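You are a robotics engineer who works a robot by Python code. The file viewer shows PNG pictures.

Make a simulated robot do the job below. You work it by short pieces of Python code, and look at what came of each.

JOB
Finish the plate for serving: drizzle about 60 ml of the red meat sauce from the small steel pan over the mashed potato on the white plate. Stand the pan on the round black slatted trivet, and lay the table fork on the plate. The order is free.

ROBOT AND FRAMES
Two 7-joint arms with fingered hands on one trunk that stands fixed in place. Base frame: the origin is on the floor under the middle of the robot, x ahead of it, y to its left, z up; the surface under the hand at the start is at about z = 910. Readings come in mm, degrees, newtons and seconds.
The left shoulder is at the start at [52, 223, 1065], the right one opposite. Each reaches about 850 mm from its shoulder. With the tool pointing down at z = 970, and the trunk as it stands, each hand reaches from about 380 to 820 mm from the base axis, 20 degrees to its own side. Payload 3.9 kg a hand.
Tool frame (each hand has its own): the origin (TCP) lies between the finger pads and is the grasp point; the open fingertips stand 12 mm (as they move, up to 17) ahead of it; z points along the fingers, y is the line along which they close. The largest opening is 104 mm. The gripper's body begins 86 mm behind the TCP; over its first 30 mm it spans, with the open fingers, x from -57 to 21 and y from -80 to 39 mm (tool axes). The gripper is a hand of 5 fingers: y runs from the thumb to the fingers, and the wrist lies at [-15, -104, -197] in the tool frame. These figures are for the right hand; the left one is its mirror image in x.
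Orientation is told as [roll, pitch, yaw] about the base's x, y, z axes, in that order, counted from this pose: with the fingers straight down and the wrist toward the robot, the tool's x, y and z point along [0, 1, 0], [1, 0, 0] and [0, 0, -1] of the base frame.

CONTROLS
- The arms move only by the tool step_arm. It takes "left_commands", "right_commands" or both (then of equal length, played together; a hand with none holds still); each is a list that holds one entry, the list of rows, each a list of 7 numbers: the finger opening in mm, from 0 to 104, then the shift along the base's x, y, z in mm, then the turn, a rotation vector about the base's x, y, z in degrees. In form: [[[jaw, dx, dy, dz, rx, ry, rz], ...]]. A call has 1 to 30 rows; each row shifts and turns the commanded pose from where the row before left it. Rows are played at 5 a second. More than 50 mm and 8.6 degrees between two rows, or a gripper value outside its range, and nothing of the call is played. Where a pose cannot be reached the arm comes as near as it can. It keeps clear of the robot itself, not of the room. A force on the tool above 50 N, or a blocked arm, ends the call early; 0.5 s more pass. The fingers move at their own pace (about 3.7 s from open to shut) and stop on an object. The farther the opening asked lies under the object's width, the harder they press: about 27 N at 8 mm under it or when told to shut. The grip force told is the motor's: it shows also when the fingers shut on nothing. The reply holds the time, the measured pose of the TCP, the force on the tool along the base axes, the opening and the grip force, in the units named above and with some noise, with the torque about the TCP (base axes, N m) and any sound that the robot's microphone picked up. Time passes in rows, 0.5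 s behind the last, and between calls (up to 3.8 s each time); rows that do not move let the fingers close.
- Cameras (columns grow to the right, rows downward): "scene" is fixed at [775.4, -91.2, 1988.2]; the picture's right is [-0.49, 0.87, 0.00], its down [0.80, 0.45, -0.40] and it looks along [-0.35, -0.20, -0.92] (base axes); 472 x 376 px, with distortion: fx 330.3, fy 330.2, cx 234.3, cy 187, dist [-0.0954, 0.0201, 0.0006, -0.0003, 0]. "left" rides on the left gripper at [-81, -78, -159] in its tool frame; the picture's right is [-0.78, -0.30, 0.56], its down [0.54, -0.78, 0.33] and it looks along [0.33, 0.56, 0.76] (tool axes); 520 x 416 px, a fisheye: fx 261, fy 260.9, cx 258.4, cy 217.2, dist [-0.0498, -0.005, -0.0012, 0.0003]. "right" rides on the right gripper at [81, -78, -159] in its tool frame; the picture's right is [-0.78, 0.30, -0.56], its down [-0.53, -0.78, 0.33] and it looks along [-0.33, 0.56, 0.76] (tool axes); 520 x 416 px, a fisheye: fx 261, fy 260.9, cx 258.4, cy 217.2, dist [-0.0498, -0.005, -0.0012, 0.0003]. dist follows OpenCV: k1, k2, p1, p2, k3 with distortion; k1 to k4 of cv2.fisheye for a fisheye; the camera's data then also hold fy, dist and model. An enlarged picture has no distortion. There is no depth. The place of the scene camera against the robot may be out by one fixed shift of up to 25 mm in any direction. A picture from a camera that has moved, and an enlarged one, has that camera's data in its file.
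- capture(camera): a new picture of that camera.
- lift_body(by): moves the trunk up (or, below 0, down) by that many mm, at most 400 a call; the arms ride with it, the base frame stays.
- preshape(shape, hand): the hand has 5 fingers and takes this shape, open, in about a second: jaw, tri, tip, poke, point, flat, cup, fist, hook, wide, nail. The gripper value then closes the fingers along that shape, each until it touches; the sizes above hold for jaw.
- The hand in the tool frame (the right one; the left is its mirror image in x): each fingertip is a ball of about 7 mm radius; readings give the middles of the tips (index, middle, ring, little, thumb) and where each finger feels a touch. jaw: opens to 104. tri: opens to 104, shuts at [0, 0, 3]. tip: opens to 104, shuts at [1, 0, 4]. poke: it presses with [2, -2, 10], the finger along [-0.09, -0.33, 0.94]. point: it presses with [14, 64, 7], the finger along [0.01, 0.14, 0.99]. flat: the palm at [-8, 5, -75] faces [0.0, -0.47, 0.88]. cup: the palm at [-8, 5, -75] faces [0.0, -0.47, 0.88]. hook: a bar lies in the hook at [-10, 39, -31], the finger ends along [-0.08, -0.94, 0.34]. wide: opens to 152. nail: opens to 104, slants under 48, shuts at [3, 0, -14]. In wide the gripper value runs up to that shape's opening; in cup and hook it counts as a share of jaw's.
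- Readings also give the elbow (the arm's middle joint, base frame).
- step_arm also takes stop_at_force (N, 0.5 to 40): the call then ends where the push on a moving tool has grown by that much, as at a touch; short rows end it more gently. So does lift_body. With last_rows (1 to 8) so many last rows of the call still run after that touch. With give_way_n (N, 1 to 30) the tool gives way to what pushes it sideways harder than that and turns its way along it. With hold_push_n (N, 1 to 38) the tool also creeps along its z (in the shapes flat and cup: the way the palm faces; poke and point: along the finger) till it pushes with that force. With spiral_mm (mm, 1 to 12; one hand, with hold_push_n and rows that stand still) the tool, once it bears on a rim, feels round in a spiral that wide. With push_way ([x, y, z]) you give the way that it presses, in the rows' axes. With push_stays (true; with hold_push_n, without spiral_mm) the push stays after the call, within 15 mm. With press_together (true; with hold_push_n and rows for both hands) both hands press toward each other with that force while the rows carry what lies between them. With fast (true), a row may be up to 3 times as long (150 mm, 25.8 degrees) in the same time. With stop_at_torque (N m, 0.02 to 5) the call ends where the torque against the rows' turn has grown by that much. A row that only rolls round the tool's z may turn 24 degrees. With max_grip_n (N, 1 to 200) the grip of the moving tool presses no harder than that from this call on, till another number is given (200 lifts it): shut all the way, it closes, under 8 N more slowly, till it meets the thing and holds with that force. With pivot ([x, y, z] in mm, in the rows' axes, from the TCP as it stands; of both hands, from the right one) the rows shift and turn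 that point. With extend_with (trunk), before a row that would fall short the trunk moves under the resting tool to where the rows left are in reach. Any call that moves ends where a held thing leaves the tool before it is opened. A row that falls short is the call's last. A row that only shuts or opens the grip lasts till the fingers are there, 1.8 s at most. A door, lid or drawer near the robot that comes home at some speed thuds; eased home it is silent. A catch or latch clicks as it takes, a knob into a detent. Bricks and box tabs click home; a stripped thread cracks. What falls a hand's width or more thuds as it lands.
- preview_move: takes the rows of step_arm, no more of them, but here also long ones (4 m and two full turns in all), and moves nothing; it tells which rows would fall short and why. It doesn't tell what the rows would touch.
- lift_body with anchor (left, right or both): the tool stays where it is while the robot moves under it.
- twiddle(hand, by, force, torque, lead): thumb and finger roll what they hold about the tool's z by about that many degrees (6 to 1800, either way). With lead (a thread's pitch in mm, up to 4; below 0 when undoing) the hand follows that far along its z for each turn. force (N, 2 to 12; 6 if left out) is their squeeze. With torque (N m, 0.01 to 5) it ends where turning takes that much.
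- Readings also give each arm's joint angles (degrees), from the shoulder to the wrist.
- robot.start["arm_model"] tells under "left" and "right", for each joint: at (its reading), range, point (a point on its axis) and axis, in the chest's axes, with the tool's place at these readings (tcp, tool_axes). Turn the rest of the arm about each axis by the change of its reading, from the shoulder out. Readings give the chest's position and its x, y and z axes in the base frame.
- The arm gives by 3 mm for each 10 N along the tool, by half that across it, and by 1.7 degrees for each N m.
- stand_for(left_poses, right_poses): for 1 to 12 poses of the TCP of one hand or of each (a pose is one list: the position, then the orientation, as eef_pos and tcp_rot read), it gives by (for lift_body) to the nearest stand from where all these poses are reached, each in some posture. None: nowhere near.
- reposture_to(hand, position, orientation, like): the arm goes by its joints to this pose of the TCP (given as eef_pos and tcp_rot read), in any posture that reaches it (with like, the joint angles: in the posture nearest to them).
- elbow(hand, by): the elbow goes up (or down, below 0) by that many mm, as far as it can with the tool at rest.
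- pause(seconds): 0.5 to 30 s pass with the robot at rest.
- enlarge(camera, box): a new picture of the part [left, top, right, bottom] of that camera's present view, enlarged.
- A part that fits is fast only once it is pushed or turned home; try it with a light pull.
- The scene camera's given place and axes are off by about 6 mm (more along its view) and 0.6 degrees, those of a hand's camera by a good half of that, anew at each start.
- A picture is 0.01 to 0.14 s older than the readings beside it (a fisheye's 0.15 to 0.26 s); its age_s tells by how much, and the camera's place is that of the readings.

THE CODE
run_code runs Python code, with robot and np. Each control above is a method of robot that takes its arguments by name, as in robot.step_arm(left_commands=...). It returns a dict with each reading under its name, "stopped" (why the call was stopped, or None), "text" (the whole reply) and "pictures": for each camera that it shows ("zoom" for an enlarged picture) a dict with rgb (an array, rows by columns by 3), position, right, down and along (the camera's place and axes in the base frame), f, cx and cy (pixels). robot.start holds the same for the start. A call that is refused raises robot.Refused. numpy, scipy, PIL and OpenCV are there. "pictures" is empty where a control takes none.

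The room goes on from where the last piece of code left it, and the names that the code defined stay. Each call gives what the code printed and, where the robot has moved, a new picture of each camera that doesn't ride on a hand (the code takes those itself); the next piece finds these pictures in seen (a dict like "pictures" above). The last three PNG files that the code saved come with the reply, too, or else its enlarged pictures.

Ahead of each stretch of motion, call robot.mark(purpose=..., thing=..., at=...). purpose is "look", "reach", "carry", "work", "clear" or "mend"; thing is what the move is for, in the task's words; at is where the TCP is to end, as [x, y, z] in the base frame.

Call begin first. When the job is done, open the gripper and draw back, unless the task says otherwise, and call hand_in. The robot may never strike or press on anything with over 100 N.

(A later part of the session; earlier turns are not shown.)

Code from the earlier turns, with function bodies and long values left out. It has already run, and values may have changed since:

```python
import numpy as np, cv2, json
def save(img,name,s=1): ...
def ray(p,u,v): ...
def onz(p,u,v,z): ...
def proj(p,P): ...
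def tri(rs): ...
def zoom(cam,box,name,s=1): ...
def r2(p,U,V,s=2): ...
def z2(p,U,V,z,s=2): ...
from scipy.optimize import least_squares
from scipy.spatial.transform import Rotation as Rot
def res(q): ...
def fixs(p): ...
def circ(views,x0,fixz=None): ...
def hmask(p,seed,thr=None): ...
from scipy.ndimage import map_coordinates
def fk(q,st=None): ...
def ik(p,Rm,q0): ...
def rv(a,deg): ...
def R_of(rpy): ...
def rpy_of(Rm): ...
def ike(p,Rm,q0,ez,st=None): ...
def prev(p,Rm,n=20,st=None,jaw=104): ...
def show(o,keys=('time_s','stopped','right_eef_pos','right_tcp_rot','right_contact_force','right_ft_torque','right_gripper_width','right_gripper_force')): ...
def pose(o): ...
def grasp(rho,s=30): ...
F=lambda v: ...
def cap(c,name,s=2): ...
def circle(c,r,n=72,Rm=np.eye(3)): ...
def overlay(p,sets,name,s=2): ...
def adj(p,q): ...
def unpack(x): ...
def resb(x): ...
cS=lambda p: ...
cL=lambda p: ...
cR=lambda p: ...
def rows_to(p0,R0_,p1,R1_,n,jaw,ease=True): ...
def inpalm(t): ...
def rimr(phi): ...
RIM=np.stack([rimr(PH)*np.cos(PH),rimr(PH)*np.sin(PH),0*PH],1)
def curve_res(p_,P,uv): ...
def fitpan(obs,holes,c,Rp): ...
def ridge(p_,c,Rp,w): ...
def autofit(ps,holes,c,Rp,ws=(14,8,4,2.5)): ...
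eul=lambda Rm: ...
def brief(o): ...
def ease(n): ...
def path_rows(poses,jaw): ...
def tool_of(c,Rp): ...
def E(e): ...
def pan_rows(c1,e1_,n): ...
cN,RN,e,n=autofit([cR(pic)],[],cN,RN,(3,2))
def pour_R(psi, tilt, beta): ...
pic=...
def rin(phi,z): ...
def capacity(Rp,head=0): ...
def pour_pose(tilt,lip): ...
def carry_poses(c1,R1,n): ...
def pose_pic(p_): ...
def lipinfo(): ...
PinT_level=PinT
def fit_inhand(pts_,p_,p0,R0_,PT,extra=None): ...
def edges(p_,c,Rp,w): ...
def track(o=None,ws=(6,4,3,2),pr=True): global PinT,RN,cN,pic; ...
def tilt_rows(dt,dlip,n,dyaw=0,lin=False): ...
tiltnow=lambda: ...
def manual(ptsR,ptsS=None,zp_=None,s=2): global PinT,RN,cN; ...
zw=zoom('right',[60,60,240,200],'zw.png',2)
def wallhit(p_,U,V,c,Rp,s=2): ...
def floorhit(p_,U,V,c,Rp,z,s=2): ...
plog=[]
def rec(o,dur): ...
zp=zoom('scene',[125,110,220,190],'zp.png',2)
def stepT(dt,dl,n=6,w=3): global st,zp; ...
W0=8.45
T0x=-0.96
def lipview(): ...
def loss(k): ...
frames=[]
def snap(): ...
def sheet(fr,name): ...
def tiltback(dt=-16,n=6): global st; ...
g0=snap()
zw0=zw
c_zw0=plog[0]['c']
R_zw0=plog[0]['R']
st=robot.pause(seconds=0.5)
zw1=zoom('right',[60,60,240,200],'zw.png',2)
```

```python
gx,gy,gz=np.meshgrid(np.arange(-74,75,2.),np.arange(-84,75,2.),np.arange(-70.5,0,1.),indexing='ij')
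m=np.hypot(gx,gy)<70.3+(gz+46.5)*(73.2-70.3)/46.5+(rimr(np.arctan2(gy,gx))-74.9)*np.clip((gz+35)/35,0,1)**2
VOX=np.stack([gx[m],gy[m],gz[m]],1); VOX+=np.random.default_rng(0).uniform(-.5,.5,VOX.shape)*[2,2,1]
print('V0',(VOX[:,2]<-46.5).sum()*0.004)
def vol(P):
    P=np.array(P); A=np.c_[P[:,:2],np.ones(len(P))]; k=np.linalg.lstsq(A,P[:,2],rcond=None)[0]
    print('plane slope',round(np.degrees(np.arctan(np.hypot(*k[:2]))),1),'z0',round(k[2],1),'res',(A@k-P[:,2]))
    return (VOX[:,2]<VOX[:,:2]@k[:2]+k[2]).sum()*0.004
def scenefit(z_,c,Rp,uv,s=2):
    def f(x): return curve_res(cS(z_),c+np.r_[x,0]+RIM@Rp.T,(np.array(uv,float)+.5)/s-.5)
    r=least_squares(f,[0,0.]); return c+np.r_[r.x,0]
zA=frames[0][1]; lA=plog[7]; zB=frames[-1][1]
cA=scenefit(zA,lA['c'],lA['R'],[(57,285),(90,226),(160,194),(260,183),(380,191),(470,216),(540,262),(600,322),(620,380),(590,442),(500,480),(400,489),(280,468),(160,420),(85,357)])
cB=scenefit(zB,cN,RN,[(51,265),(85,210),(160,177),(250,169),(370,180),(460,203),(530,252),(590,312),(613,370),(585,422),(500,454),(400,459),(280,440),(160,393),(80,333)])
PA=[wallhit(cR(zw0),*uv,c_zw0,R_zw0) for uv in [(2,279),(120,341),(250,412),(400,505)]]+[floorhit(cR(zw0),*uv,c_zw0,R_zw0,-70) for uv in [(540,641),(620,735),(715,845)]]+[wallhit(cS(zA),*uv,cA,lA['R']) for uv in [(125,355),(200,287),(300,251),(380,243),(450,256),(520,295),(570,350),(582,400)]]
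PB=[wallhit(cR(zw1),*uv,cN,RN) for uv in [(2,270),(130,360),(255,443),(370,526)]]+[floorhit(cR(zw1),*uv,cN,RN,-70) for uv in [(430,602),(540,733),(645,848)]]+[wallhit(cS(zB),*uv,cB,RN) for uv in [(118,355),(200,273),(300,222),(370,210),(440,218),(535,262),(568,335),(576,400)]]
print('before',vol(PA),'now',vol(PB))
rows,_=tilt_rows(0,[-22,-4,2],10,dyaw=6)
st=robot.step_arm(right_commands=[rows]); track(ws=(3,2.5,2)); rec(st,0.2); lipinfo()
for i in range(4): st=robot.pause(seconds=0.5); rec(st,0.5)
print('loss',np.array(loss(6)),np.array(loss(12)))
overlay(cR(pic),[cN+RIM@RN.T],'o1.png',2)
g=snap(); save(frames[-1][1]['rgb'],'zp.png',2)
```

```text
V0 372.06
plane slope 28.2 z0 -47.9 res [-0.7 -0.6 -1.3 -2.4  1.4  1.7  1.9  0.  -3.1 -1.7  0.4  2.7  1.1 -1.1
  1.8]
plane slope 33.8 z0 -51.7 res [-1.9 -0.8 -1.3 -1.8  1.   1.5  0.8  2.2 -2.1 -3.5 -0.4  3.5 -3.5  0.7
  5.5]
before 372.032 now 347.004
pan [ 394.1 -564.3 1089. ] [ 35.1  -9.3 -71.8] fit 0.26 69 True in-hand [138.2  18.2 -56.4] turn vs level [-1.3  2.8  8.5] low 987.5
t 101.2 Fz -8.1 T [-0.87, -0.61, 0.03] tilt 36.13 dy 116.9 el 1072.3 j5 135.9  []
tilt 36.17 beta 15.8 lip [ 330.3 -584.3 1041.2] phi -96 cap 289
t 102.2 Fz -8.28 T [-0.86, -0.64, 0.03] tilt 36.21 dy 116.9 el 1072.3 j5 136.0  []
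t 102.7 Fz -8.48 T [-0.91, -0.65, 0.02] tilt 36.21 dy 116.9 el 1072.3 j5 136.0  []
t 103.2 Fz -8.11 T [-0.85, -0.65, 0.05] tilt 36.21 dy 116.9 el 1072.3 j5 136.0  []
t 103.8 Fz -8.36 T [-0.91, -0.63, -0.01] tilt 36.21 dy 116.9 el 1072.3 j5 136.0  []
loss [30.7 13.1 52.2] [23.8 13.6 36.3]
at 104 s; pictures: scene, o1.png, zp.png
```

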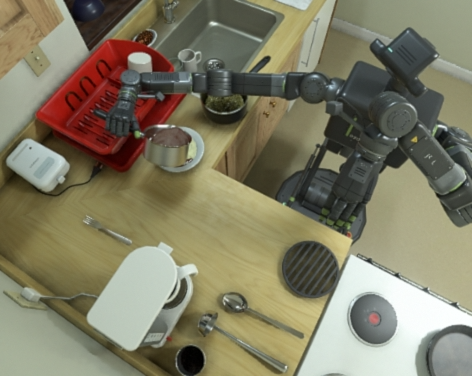

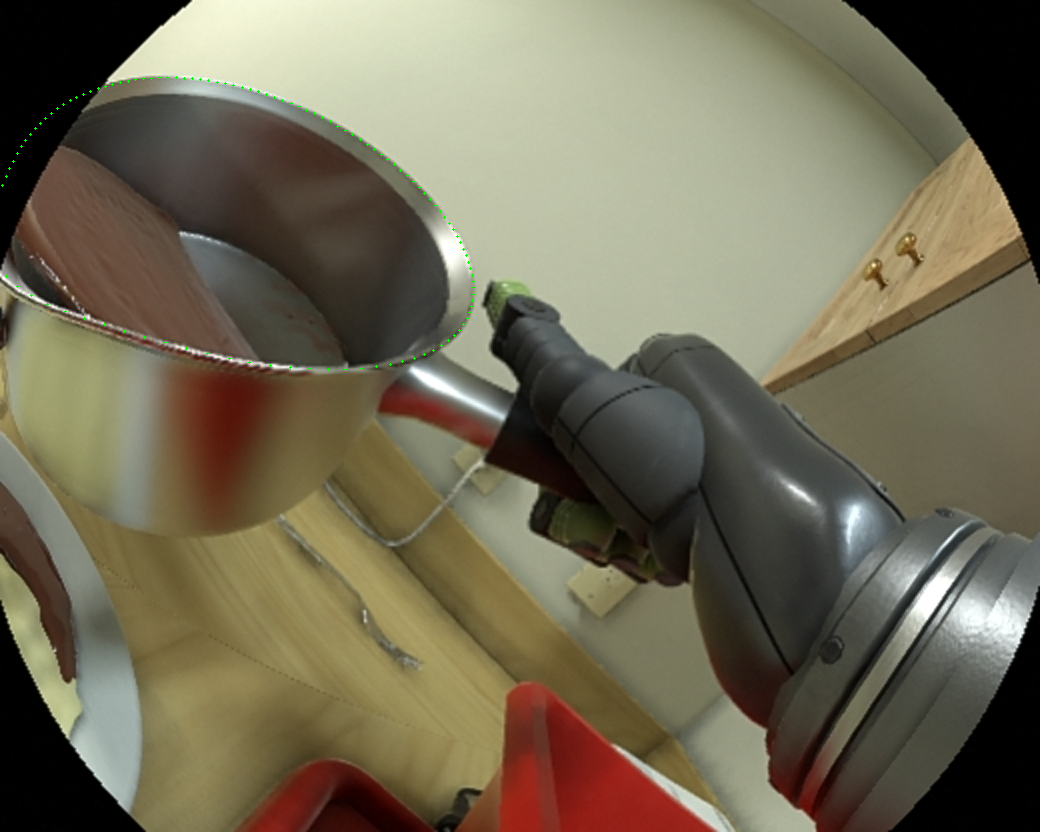

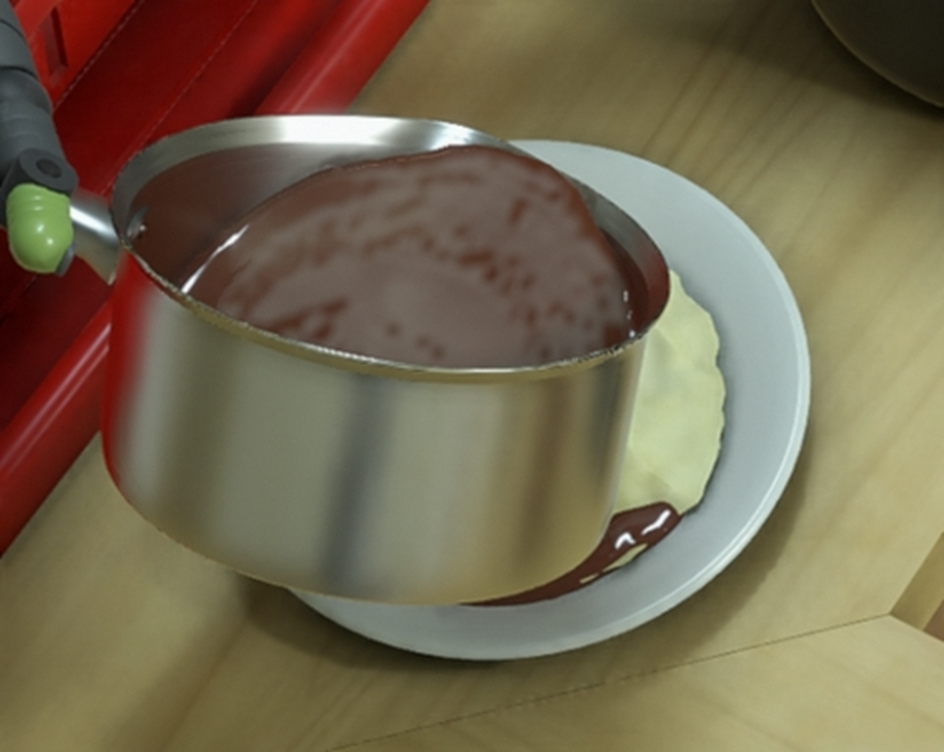

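```python
def floorline(z_,c,Rp):
    im=cv2.GaussianBlur(z_['rgb'].astype(np.float32),(0,0),1.0); rg=im[...,0]/(im[...,1]+1); P=[]
    for v in range(310,400,10):
        u=np.arange(120,345); pr=rg[v,u]; hi_=np.median(pr[:40]) if v<350 else np.median(rg[330,120:160]); 
        u0=int(215+(v-300)*0.87); u=np.arange(u0-60,u0+25); pr=rg[v,u]; lo_=np.median(pr[-12:]); hi_=np.median(pr[:12])
        e=u[0]+np.clip((pr-lo_)/(hi_-lo_),0,1).round().sum()
        P.append(floorhit(cR(z_),e,v,c,Rp,-70,s=1))
    return np.array(P)
DH=np.array([-np.sin(np.radians(15)),-np.cos(np.radians(15)),0]); VD=VOX@DH
def volq(z_,c,Rp,head):
    d=np.median(floorline(z_,c,Rp)@DH); sl=(70+head)/(80.5-d)
    return (VOX[:,2]<-70+(VD-d)*sl).sum()*0.004,d
l94=[l for l in plog if abs(l['t']-93.1)<.2][0]
p0,R0_=pose_pic(zw1); c94,R94=p0+R0_@np.array([138.5,18.6,-56.]),R0_@PinT_level[1]@Rot.from_rotvec(np.radians([-1,2.8,8.4])).as_matrix()
hs=np.arange(-4,8,.25); vs=[volq(zw1,c94,R94,h)[0] for h in hs]; HEAD=float(np.interp(349,vs,hs)); print('head',HEAD,volq(zw1,c94,R94,HEAD))
def gone():
    global zlast
    track(ws=(3,2),pr=False); zlast=robot.enlarge(camera='right',box=[60,60,240,200])['pictures']['zoom']
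    v,d=volq(zlast,cN,RN,HEAD); print('   gone',round(372-v,1),'d',round(d,1)); return 372-v
g=gone(); back=False
if g<50 and -3<HEAD<7:
    rows,_=tilt_rows(float(np.clip((64-g)/17,0.5,2.3)),[0,3,1],3,lin=True)
    st=robot.step_arm(right_commands=[rows]); rec(st,0.2)
    for i in range(9):
        g=gone()
        if g>60: tiltback(-15,7); back=True; break
        st=robot.pause(seconds=0.5); rec(st,0.5)
track(ws=(5,3,2));lipinfo()
overlay(cR(pic),[cN+RIM@RN.T],'o1.png',2); save(zlast['rgb'],'zw.png',2)
snap(); save(frames[-1][1]['rgb'],'zp.png',2)
```

```text
head 7.75 (np.float64(345.016), np.float64(-21.325714216896664))
   gone 25.3 d -21.7
pan [ 394.1 -564.3 1089.2] [ 35.2  -9.2 -71.9] fit 0.24 69 True in-hand [138.1  18.3 -56.3] turn vs level [-1.2  2.7  8.5] low 987.7
tilt 36.29 beta 15.8 lip [ 330.4 -584.1 1041.2] phi -96 cap 287
at 110 s; pictures: o1.png, zw.png, zp.png
```

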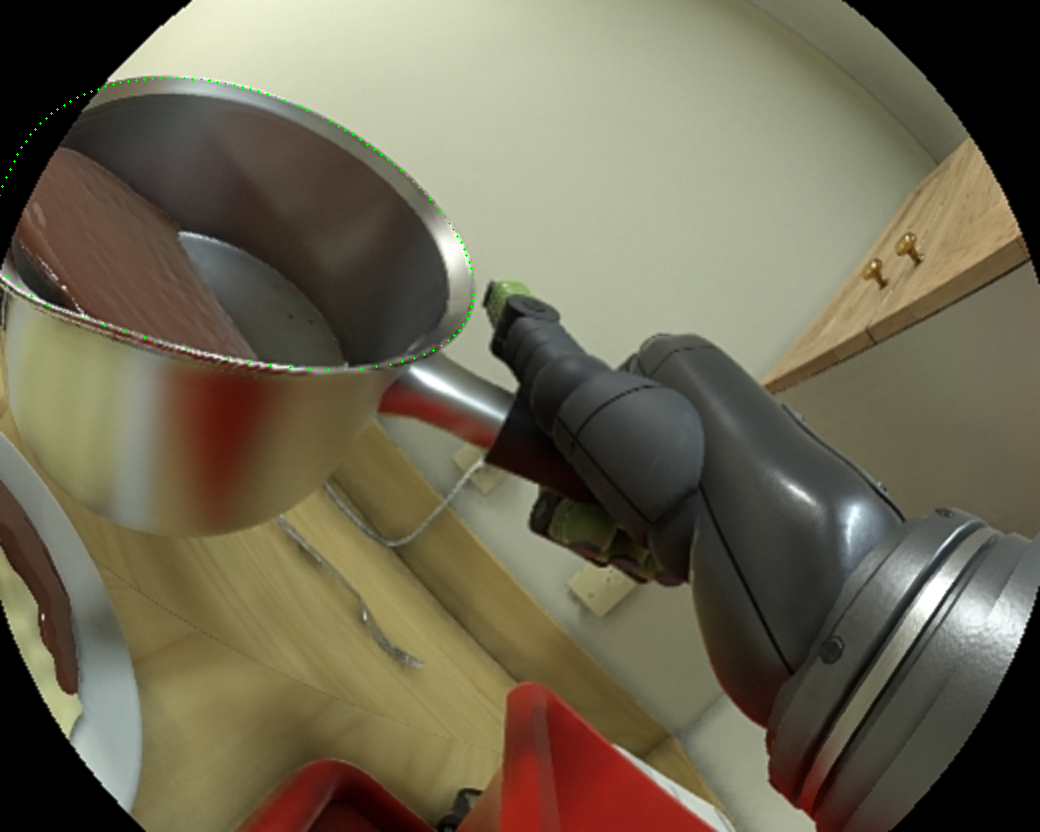

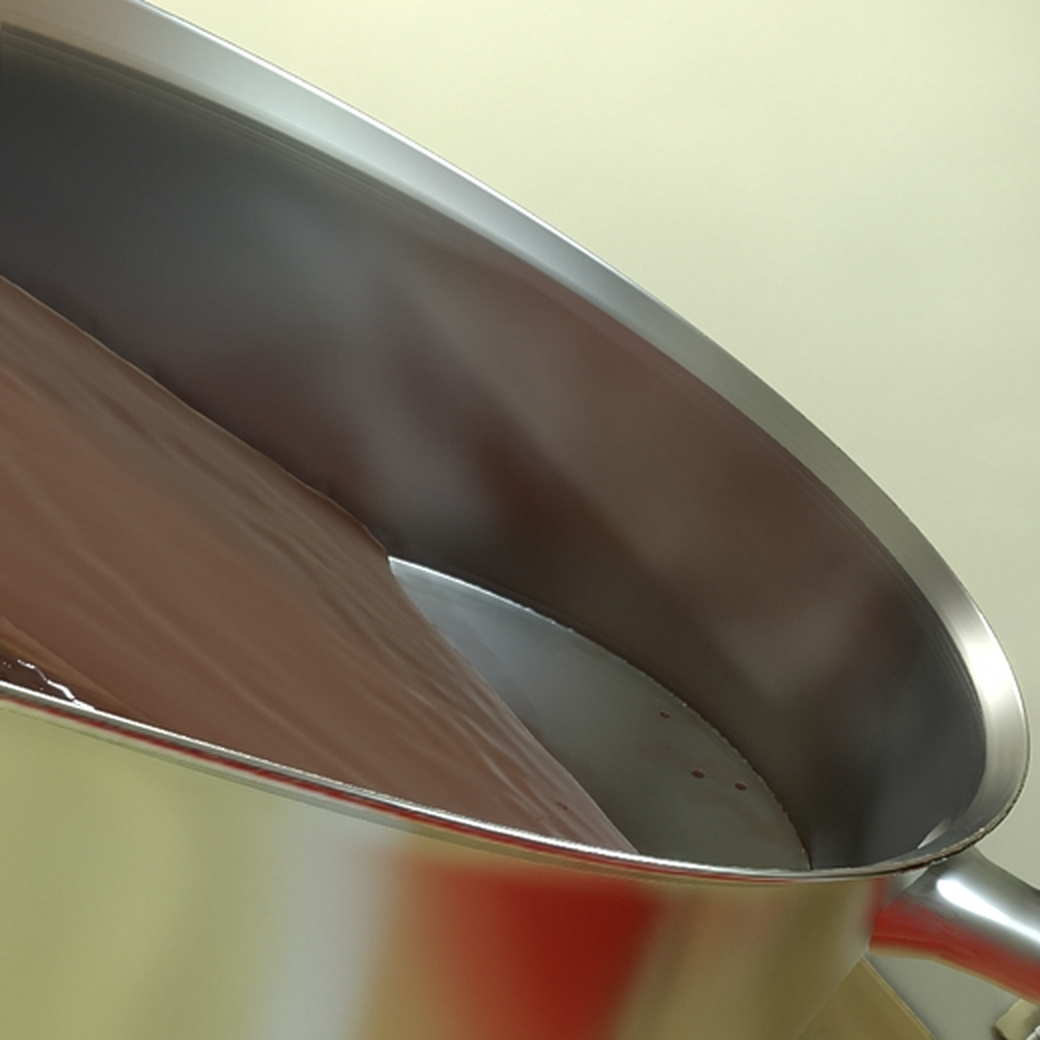

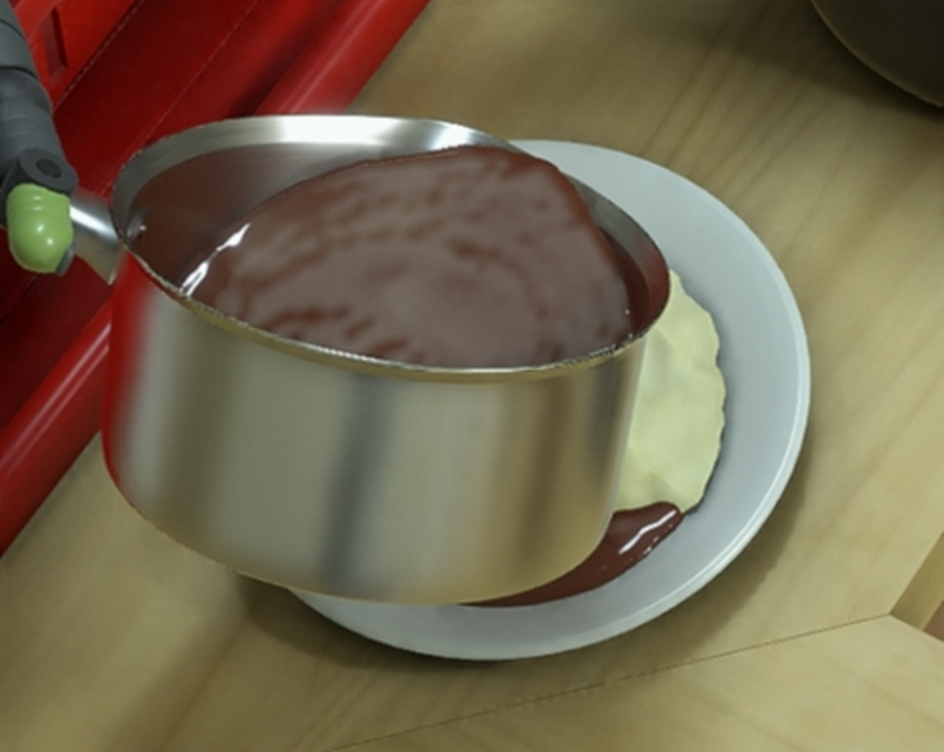

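```python
HEAD=8.0
rows,_=tilt_rows(2.1,[-11,1,1],7,dyaw=2.5)
st=robot.step_arm(right_commands=[rows]); rec(st,0.2); back=False
for i in range(6):
    g=gone(); snap()
    if g>68: tiltback(-15,7); back=True; break
    st=robot.pause(seconds=1.0); rec(st,1.0)
track(ws=(4,3,2));lipinfo()
sheet(frames[-6:],'sheet.png'); save(zlast['rgb'],'zw.png',2)
snap(); save(frames[-1][1]['rgb'],'zp.png',2)
```

```text
t 115.5 Fz -9.1 T [-0.83, -0.66, -0.01] tilt 38.37 dy 112.2 el 1067.5 j5 138.0  []
   gone 29.3 d -20.7
t 117.0 Fz -8.08 T [-0.82, -0.64, -0.05] tilt 38.26 dy 112.7 el 1067.5 j5 138.0  []
   gone 40.8 d -18.5
t 118.4 Fz -8.3 T [-0.8, -0.66, -0.02] tilt 38.11 dy 111.9 el 1067.5 j5 138.0  []
   gone 40.6 d -18.5
t 119.8 Fz -7.95 T [-0.8, -0.67, -0.01] tilt 38.11 dy 112.0 el 1067.5 j5 138.0  []
   gone 45.7 d -17.5
t 121.2 Fz -8.19 T [-0.85, -0.64, 0.03] tilt 37.99 dy 111.4 el 1067.5 j5 138.0  []
   gone 42.1 d -18.2
t 122.8 Fz -8.09 T [-0.81, -0.64, 0.02] tilt 38.07 dy 112.1 el 1067.5 j5 138.0  []
   gone 25.8 d -21.3
t 124.2 Fz -8.4 T [-0.81, -0.67, 0.02] tilt 37.58 dy 111.1 el 1067.5 j5 138.0  []
pan [ 378.6 -562.  1092.6] [ 36.7  -9.7 -69.3] fit 0.24 67 True in-hand [137.8  17.5 -57.5] turn vs level [-1.6  2.9  8.8] low 990.8
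tilt 37.79 beta 16.0 lip [ 317.3 -585.  1043. ] phi -96 cap 264
at 126 s; pictures: scene, sheet.png, zw.png, zp.png
```

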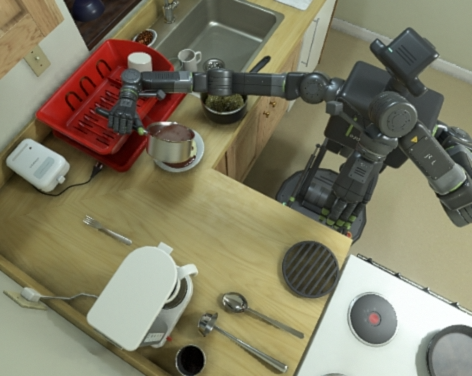

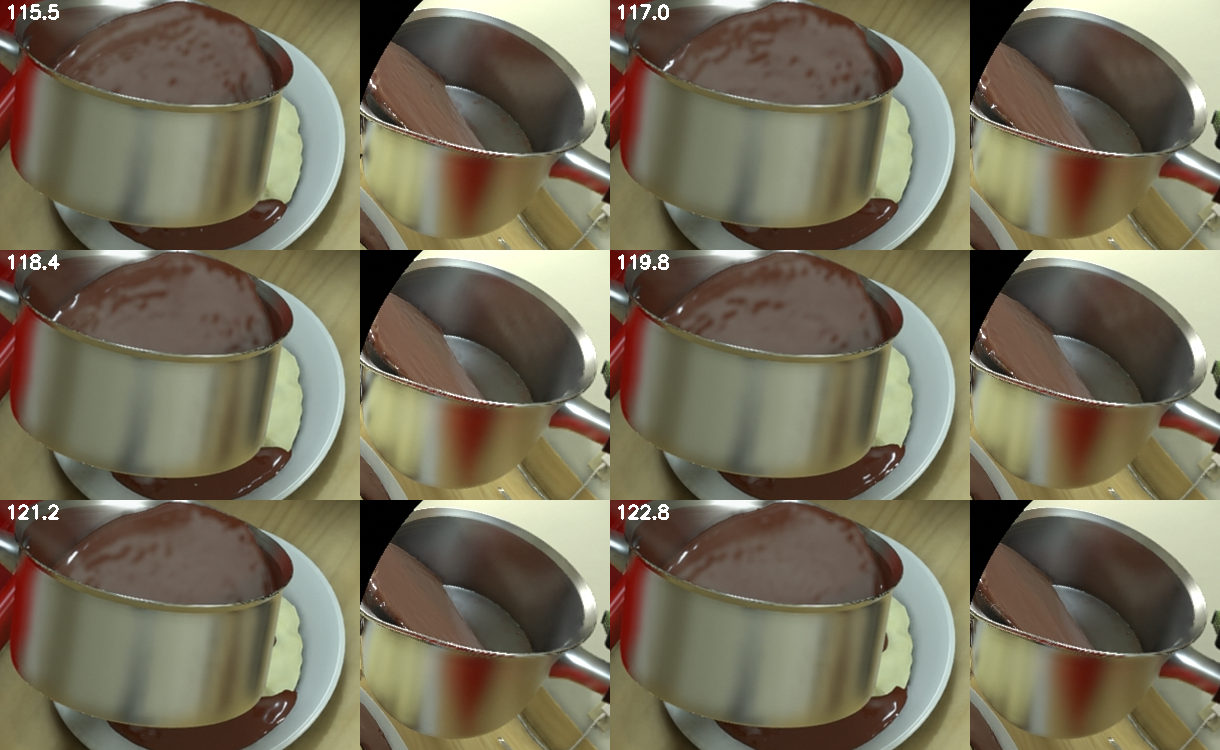

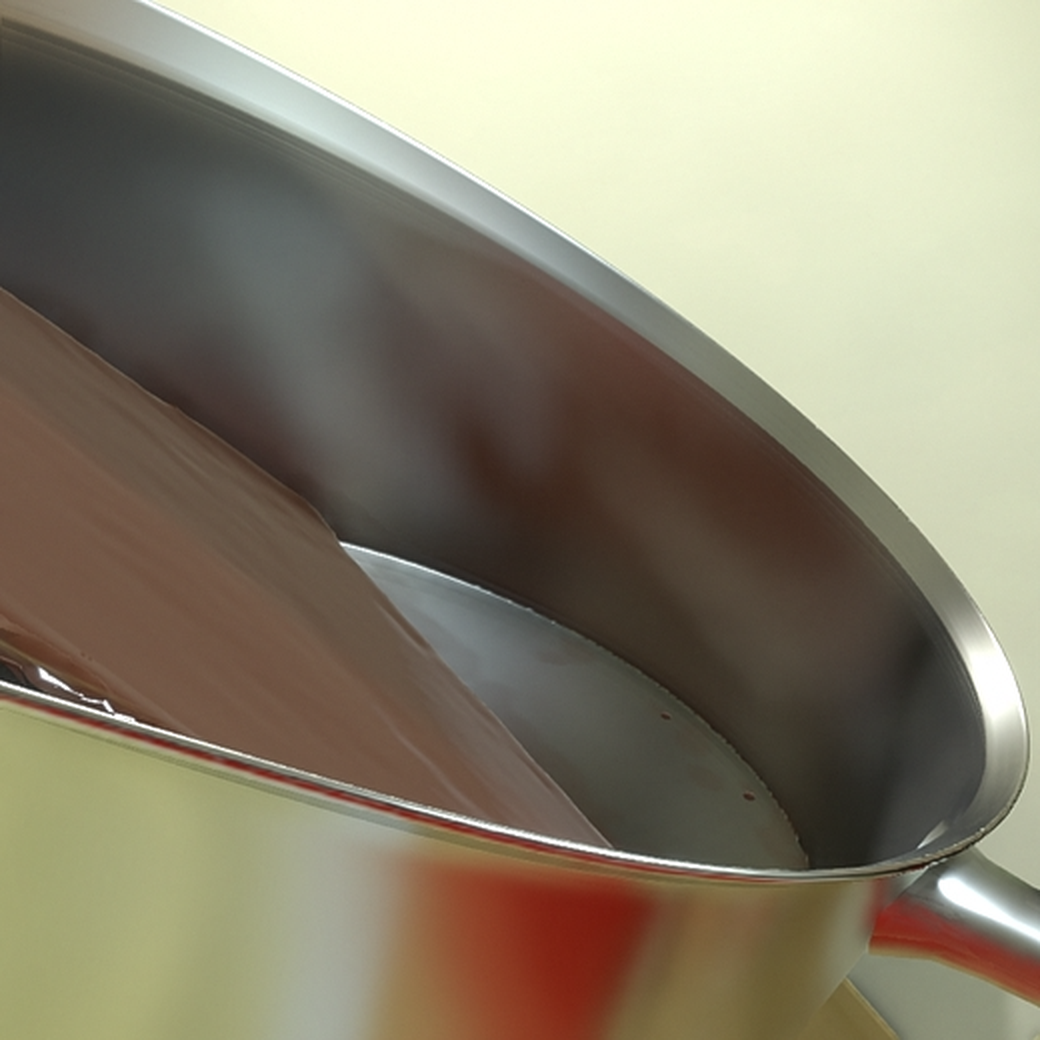

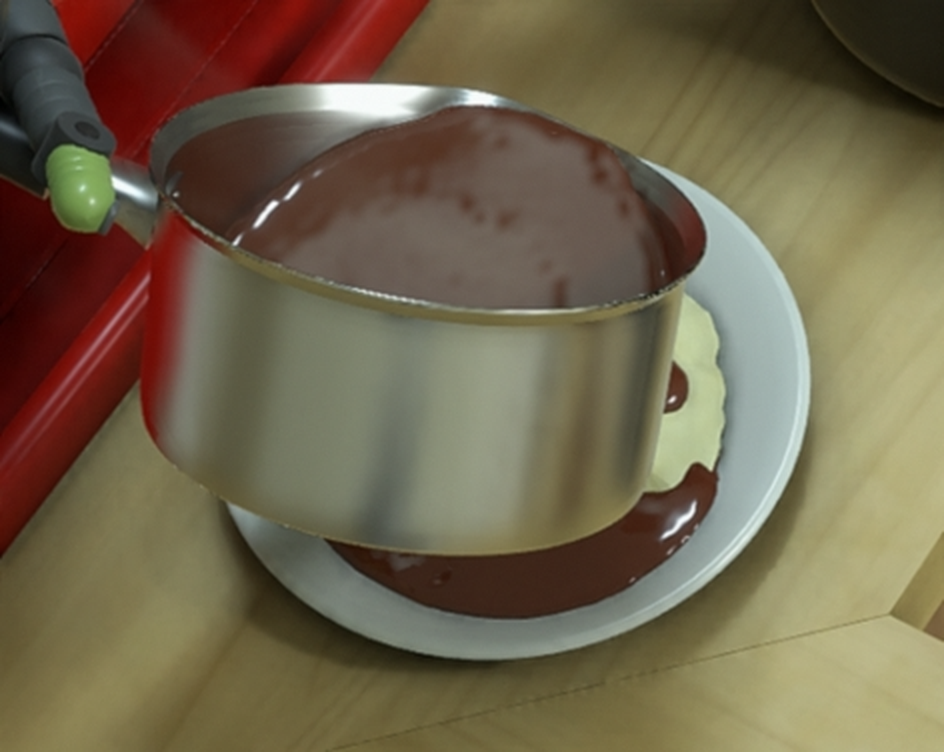

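```python
zC=frames[-1][1]; cC=scenefit(zC,cN,RN,[(148,165),(190,115),(270,90),(360,83),(480,90),(560,119),(640,158),(690,205),(706,245),(670,288),(580,308),(480,310),(360,295),(250,255),(175,208)])
PC_=[wallhit(cR(zlast),*uv,cN,RN) for uv in [(2,288),(100,355),(180,408),(305,500)]]+[floorhit(cR(zlast),*uv,cN,RN,-70) for uv in [(400,612),(510,733),(608,843)]]+[wallhit(cS(zC),*uv,cC,RN) for uv in [(232,240),(290,172),(370,133),(440,108),(628,170),(665,260)]]
print('geom',372-vol(PC_))
for i in range(4): st=robot.pause(seconds=4); rec(st,4)
print('weight',np.mean([l['F'] for l in plog[-4:]]))
track(ws=(3,2));lipinfo()
zw2=zoom('right',[60,60,240,200],'zw.png',2)
snap(); save(frames[-1][1]['rgb'],'zp.png',2)
```

```text
plane slope 36.0 z0 -54.2 res [-0.7 -0.6 -1.2 -1.6  1.5  0.9  0.6  1.4 -3.2 -0.7  1.7 -1.5  3.4]
geom 40.932000000000016
t 133.4 Fz -7.9 T [-0.8, -0.67, -0.01] tilt 37.81 dy 111.5 el 1072.5 j5 138.0  []
t 137.6 Fz -7.99 T [-0.79, -0.63, 0.0] tilt 37.81 dy 111.5 el 1072.5 j5 138.0  []
t 141.6 Fz -8.11 T [-0.8, -0.63, -0.04] tilt 37.81 dy 111.5 el 1072.5 j5 138.0  []
t 145.6 Fz -8.05 T [-0.81, -0.64, 0.03] tilt 37.81 dy 111.5 el 1072.5 j5 138.0  []
weight -8.0125
pan [ 380.5 -560.3 1092.6] [ 37.5  -9.4 -69.8] fit 0.19 67 True in-hand [138.4  19.  -55.6] turn vs level [-0.9  2.8  8.3] low 990.7
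tilt 38.46 beta 15.3 lip [ 319.4 -582.4 1042.1] phi -96 cap 253
zw.png (520, 520, 3) {'position': [284.9, -678.0, 1084.3], 'right': [0.016, -0.676, 0.737], 'down': [0.195, -0.72, -0.666], 'along': [0.981, 0.154, 0.121], 'f': 419.5, 'cx': 549.4, 'cy': 491.6, 'age_s': 0.213}
at 146 s; pictures: scene, zw.png, zp.png
```

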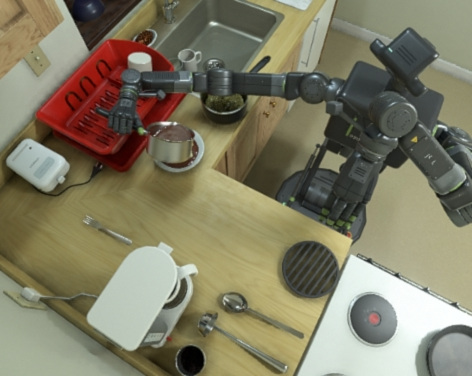

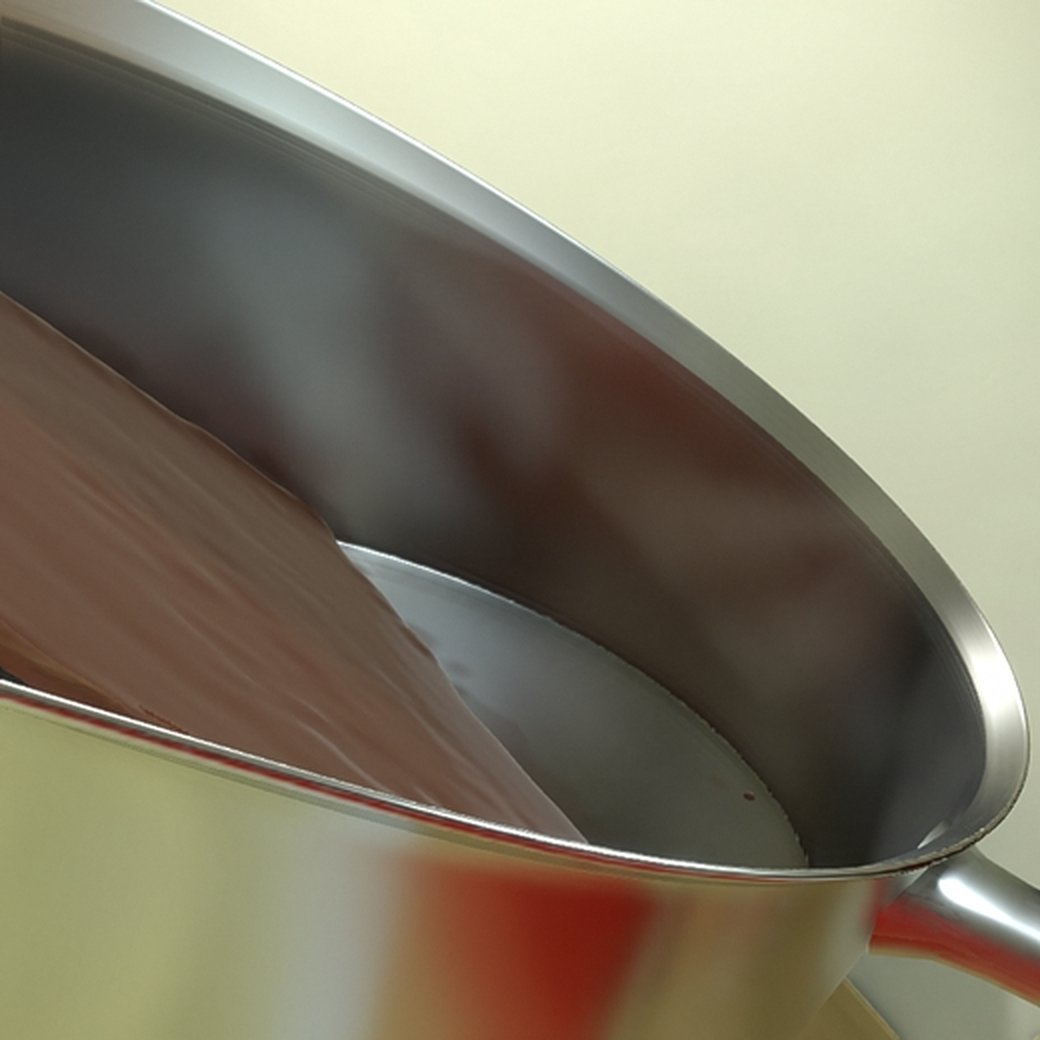

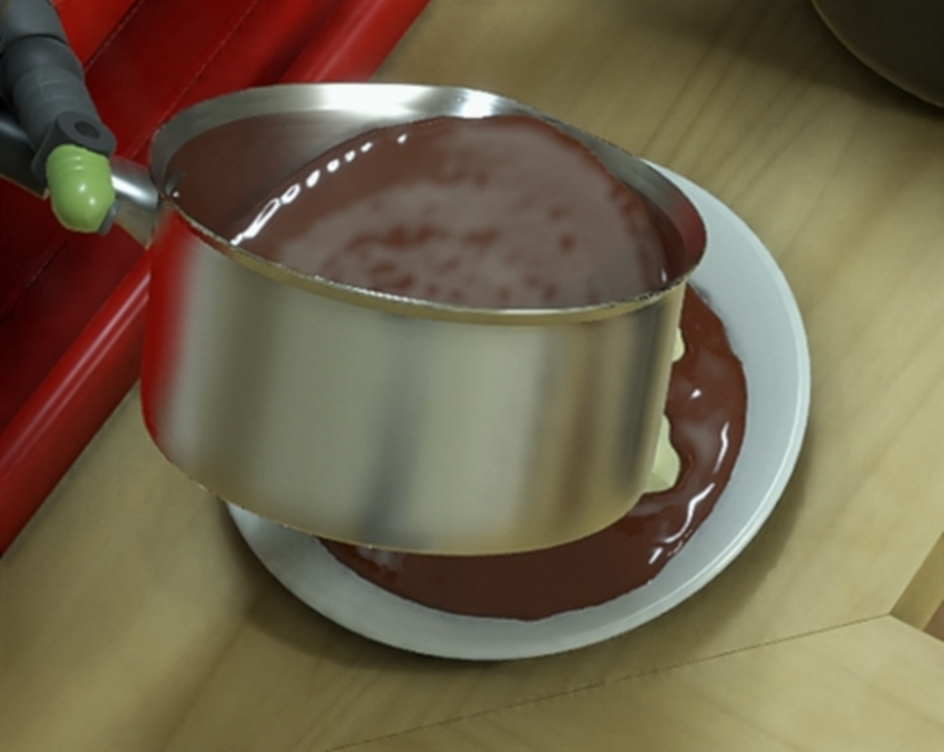

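```python
rows,_=tilt_rows(1.35,[2,-9,0.5],5,dyaw=-1.0)
st=robot.step_arm(right_commands=[rows]); rec(st,0.2); snap()
for i in range(4): st=robot.pause(seconds=2.5); rec(st,2.5); snap()
track(ws=(3,2));lipinfo()
zw3=zoom('right',[60,60,240,200],'zw.png',2)
snap(); save(frames[-1][1]['rgb'],'zp.png',2); sheet(frames[-6:],'sheet.png')
```

```text
t 151.8 Fz -7.8 T [-0.8, -0.61, 0.0] tilt 39.53 dy 114.9 el 1078.3 j5 135.2  []
t 154.5 Fz -7.98 T [-0.82, -0.57, -0.03] tilt 39.61 dy 114.8 el 1078.3 j5 135.3  []
t 157.1 Fz -7.84 T [-0.82, -0.59, -0.01] tilt 39.61 dy 114.8 el 1078.3 j5 135.3  []
t 159.8 Fz -7.89 T [-0.78, -0.59, 0.0] tilt 39.61 dy 114.8 el 1078.3 j5 135.3  []
t 162.4 Fz -7.9 T [-0.79, -0.64, -0.03] tilt 39.61 dy 114.8 el 1078.3 j5 135.3  []
pan [ 382.6 -570.5 1095.6] [ 38.7  -9.6 -71.1] fit 0.18 66 True in-hand [138.6  19.  -55.6] turn vs level [-0.8  2.9  8.3] low 993.7
tilt 39.67 beta 15.1 lip [ 322.3 -591.2 1043.8] phi -96 cap 236
zw.png (520, 520, 3) {'position': [285.1, -686.4, 1084.9], 'right': [-0.011, -0.679, 0.734], 'down': [0.194, -0.721, -0.665], 'along': [0.981, 0.135, 0.14], 'f': 419.5, 'cx': 549.4, 'cy': 491.6, 'age_s': 0.209}
at 163 s; pictures: scene, zw.png, zp.png, sheet.png
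```

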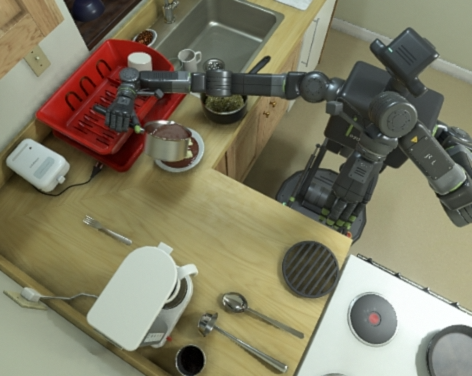

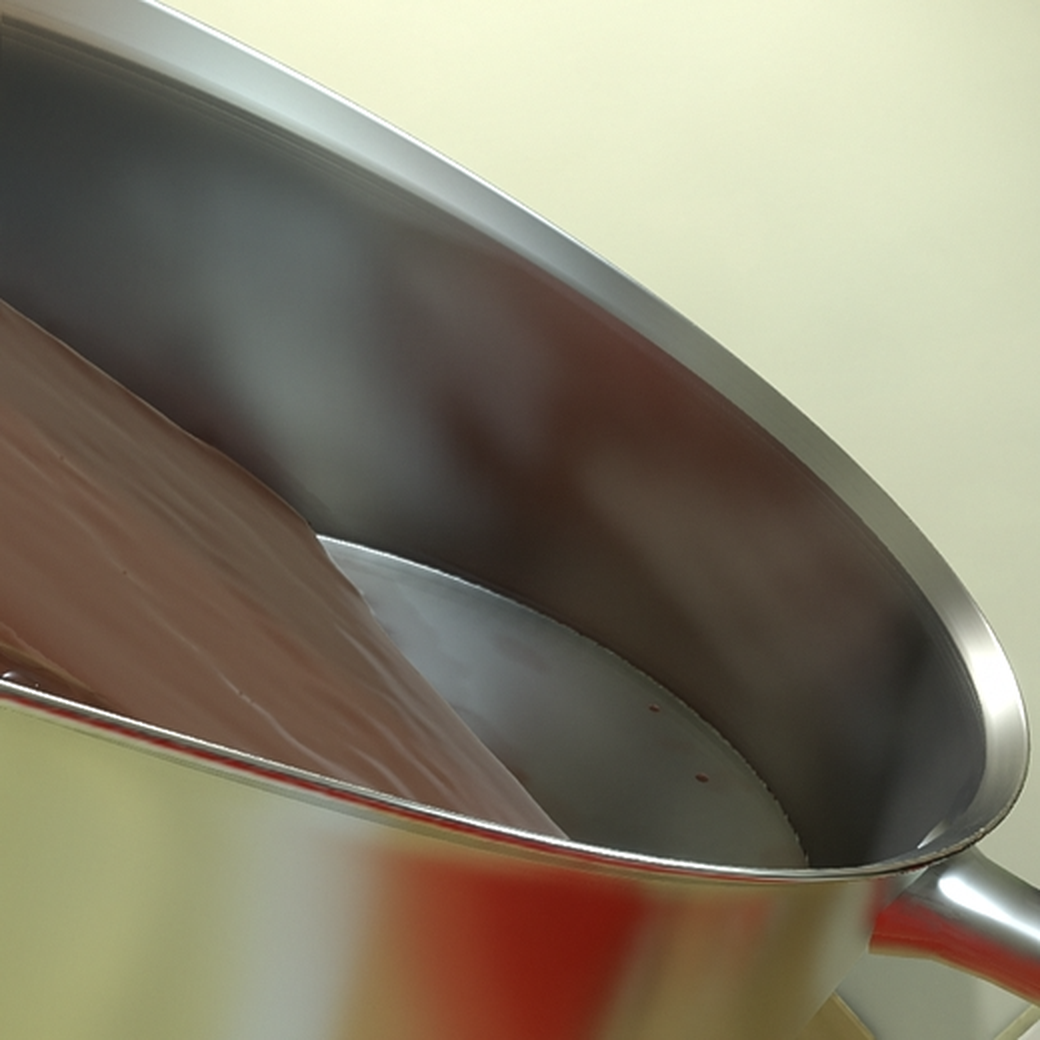

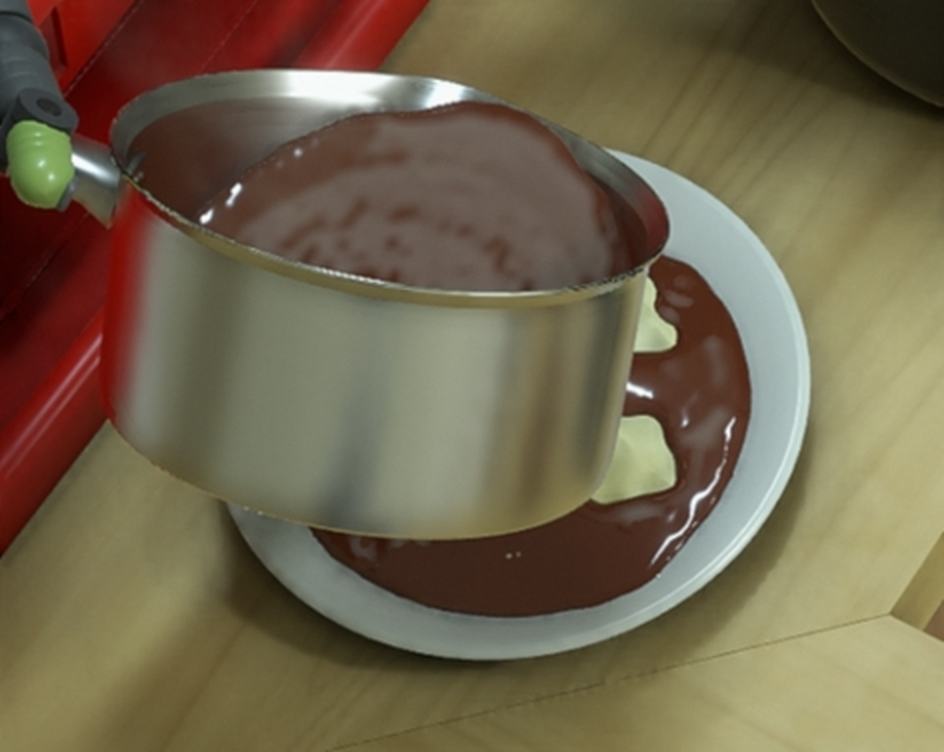

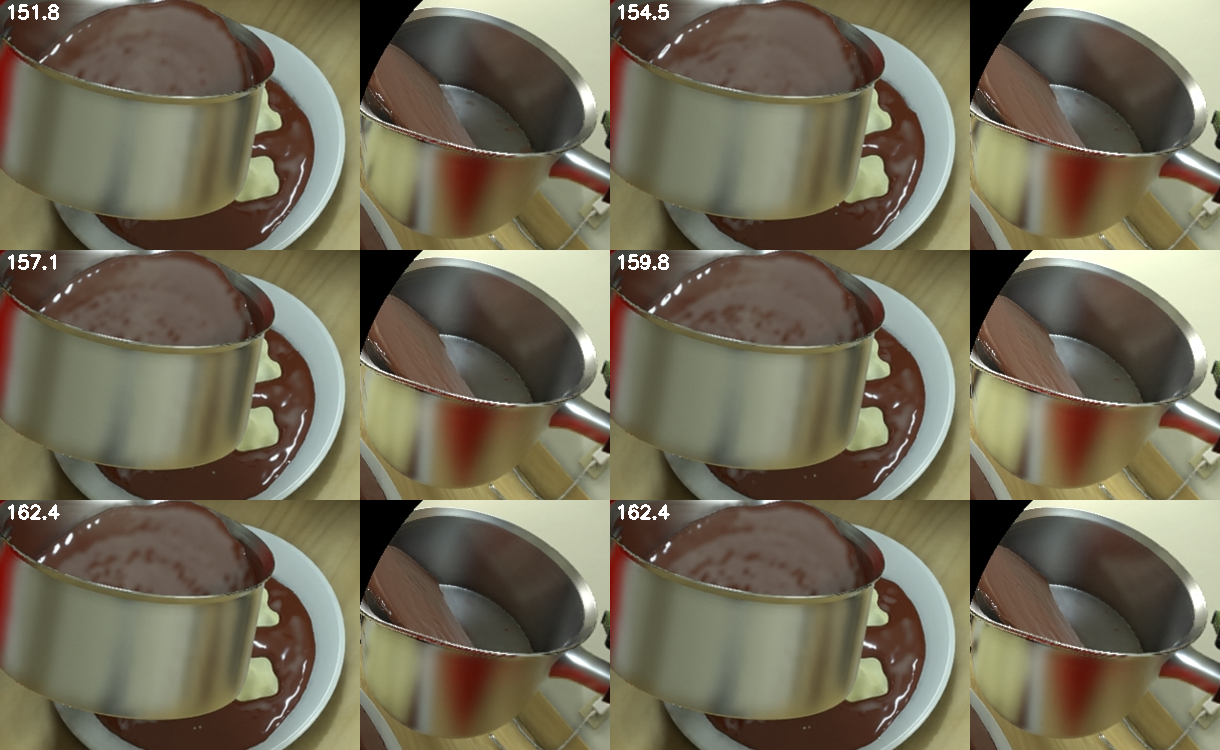

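```python
zD=frames[-1][1]; cD=scenefit(zD,cN,RN,[(110,135),(150,92),(230,72),(320,69),(440,78),(520,107),(600,148),(650,188),(669,228),(640,270),(560,290),(450,293),(330,272),(220,235),(140,185)])
PD=[wallhit(cR(zw3),*uv,cN,RN) for uv in [(2,300),(100,370),(210,445),(305,518)]]+[floorhit(cR(zw3),*uv,cN,RN,-70) for uv in [(375,618),(470,733),(567,836)]]+[wallhit(cS(zD),*uv,cD,RN) for uv in [(197,215),(260,160),(340,120),(420,109),(590,175),(628,245)]]
gg=372-vol(PD);print('geom',gg)
if gg<62: st=robot.pause(seconds=3); rec(st,3)
rows,(pt,Rt)=tilt_rows(-27,[2,4,28],14,dyaw=-6)
q,e=ike(pt,Rt,np.array(st['right_joint angles']),1110,st);print(q,e,fk(q,st)[2][[3,5]],'fing',pt+Rt@[-30,5,-35])
print(robot.preview_move(right_commands=[rows])['text'])
st=robot.step_arm(right_commands=[rows]); brief(st); print(st['right_joint angles'])
for i in range(2): st=robot.pause(seconds=5); rec(st,5)
track(ws=(8,5,3,2));lipinfo()
overlay(cR(pic),[cN+RIM@RN.T],'o1.png',2.5)
zp=zoom('scene',[110,85,250,205],'zp.png',2.5)
```

```text
plane slope 37.4 z0 -57.5 res [-2.  -1.4 -1.9 -1.5  2.3  3.3  2.7 -2.7 -2.8 -1.5  4.4  1.   0.3]
geom 68.632
[ 69.4  73.3 -26.8  29.5 117.  -80.3 -78.6] 5.166164547965215e-05 [[ 131.1 -536.9 1110. ]
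 [ 303.1 -781.4 1160.1]] fing [ 474.3 -727.4 1080.8]
every row is in reach
right fingertips at the last pose, as now bent (base frame): [[433.0, -704.0, 1083.0], [444.0, -718.0, 1085.0], [449.0, -732.0, 1089.0], [458.0, -746.0, 1095.0], [471.0, -638.0, 1101.0]]
t 170.9 pos [476.8, -695.5, 1045.1] [-6.6, -31.4, 27.9] F [0.4, 0.0, -8.0] mean None T [-0.88, -0.51, 0.05] w 0.7 27.3 elbow [125.9, -533.0, 1106.1] stop None
[63.6, 73.3, -18.6, 33.3, 114.0, -79.9, -76.7]
t 175.9 Fz -7.96 T [-0.88, -0.48, 0.01] tilt 12.87 dy 125.3 el 1106.1 j5 113.9  []
t 181.0 Fz -7.74 T [-0.88, -0.47, -0.01] tilt 12.87 dy 125.3 el 1106.1 j5 113.9  []
pan [ 412.1 -568.8 1089.6] [  9.7  -3.7 -76.9] fit 0.35 73 True in-hand [137.   25.9 -51.7] turn vs level [-3.6  2.1  5.5] low 1002.7
tilt 10.32 beta 20.9 lip [ 332.2 -575.1 1075.4] phi -99 cap 893
zp.png (376, 472, 3) {'position': [775.4, -91.2, 1988.2], 'right': [-0.489, 0.872, 0.0], 'down': [0.799, 0.447, -0.402], 'along': [-0.351, -0.196, -0.916], 'f': 1013.0, 'cx': 406.5, 'cy': 320.3, 'age_s': 0.102}
at 182 s; pictures: scene, o1.png, zp.png
```

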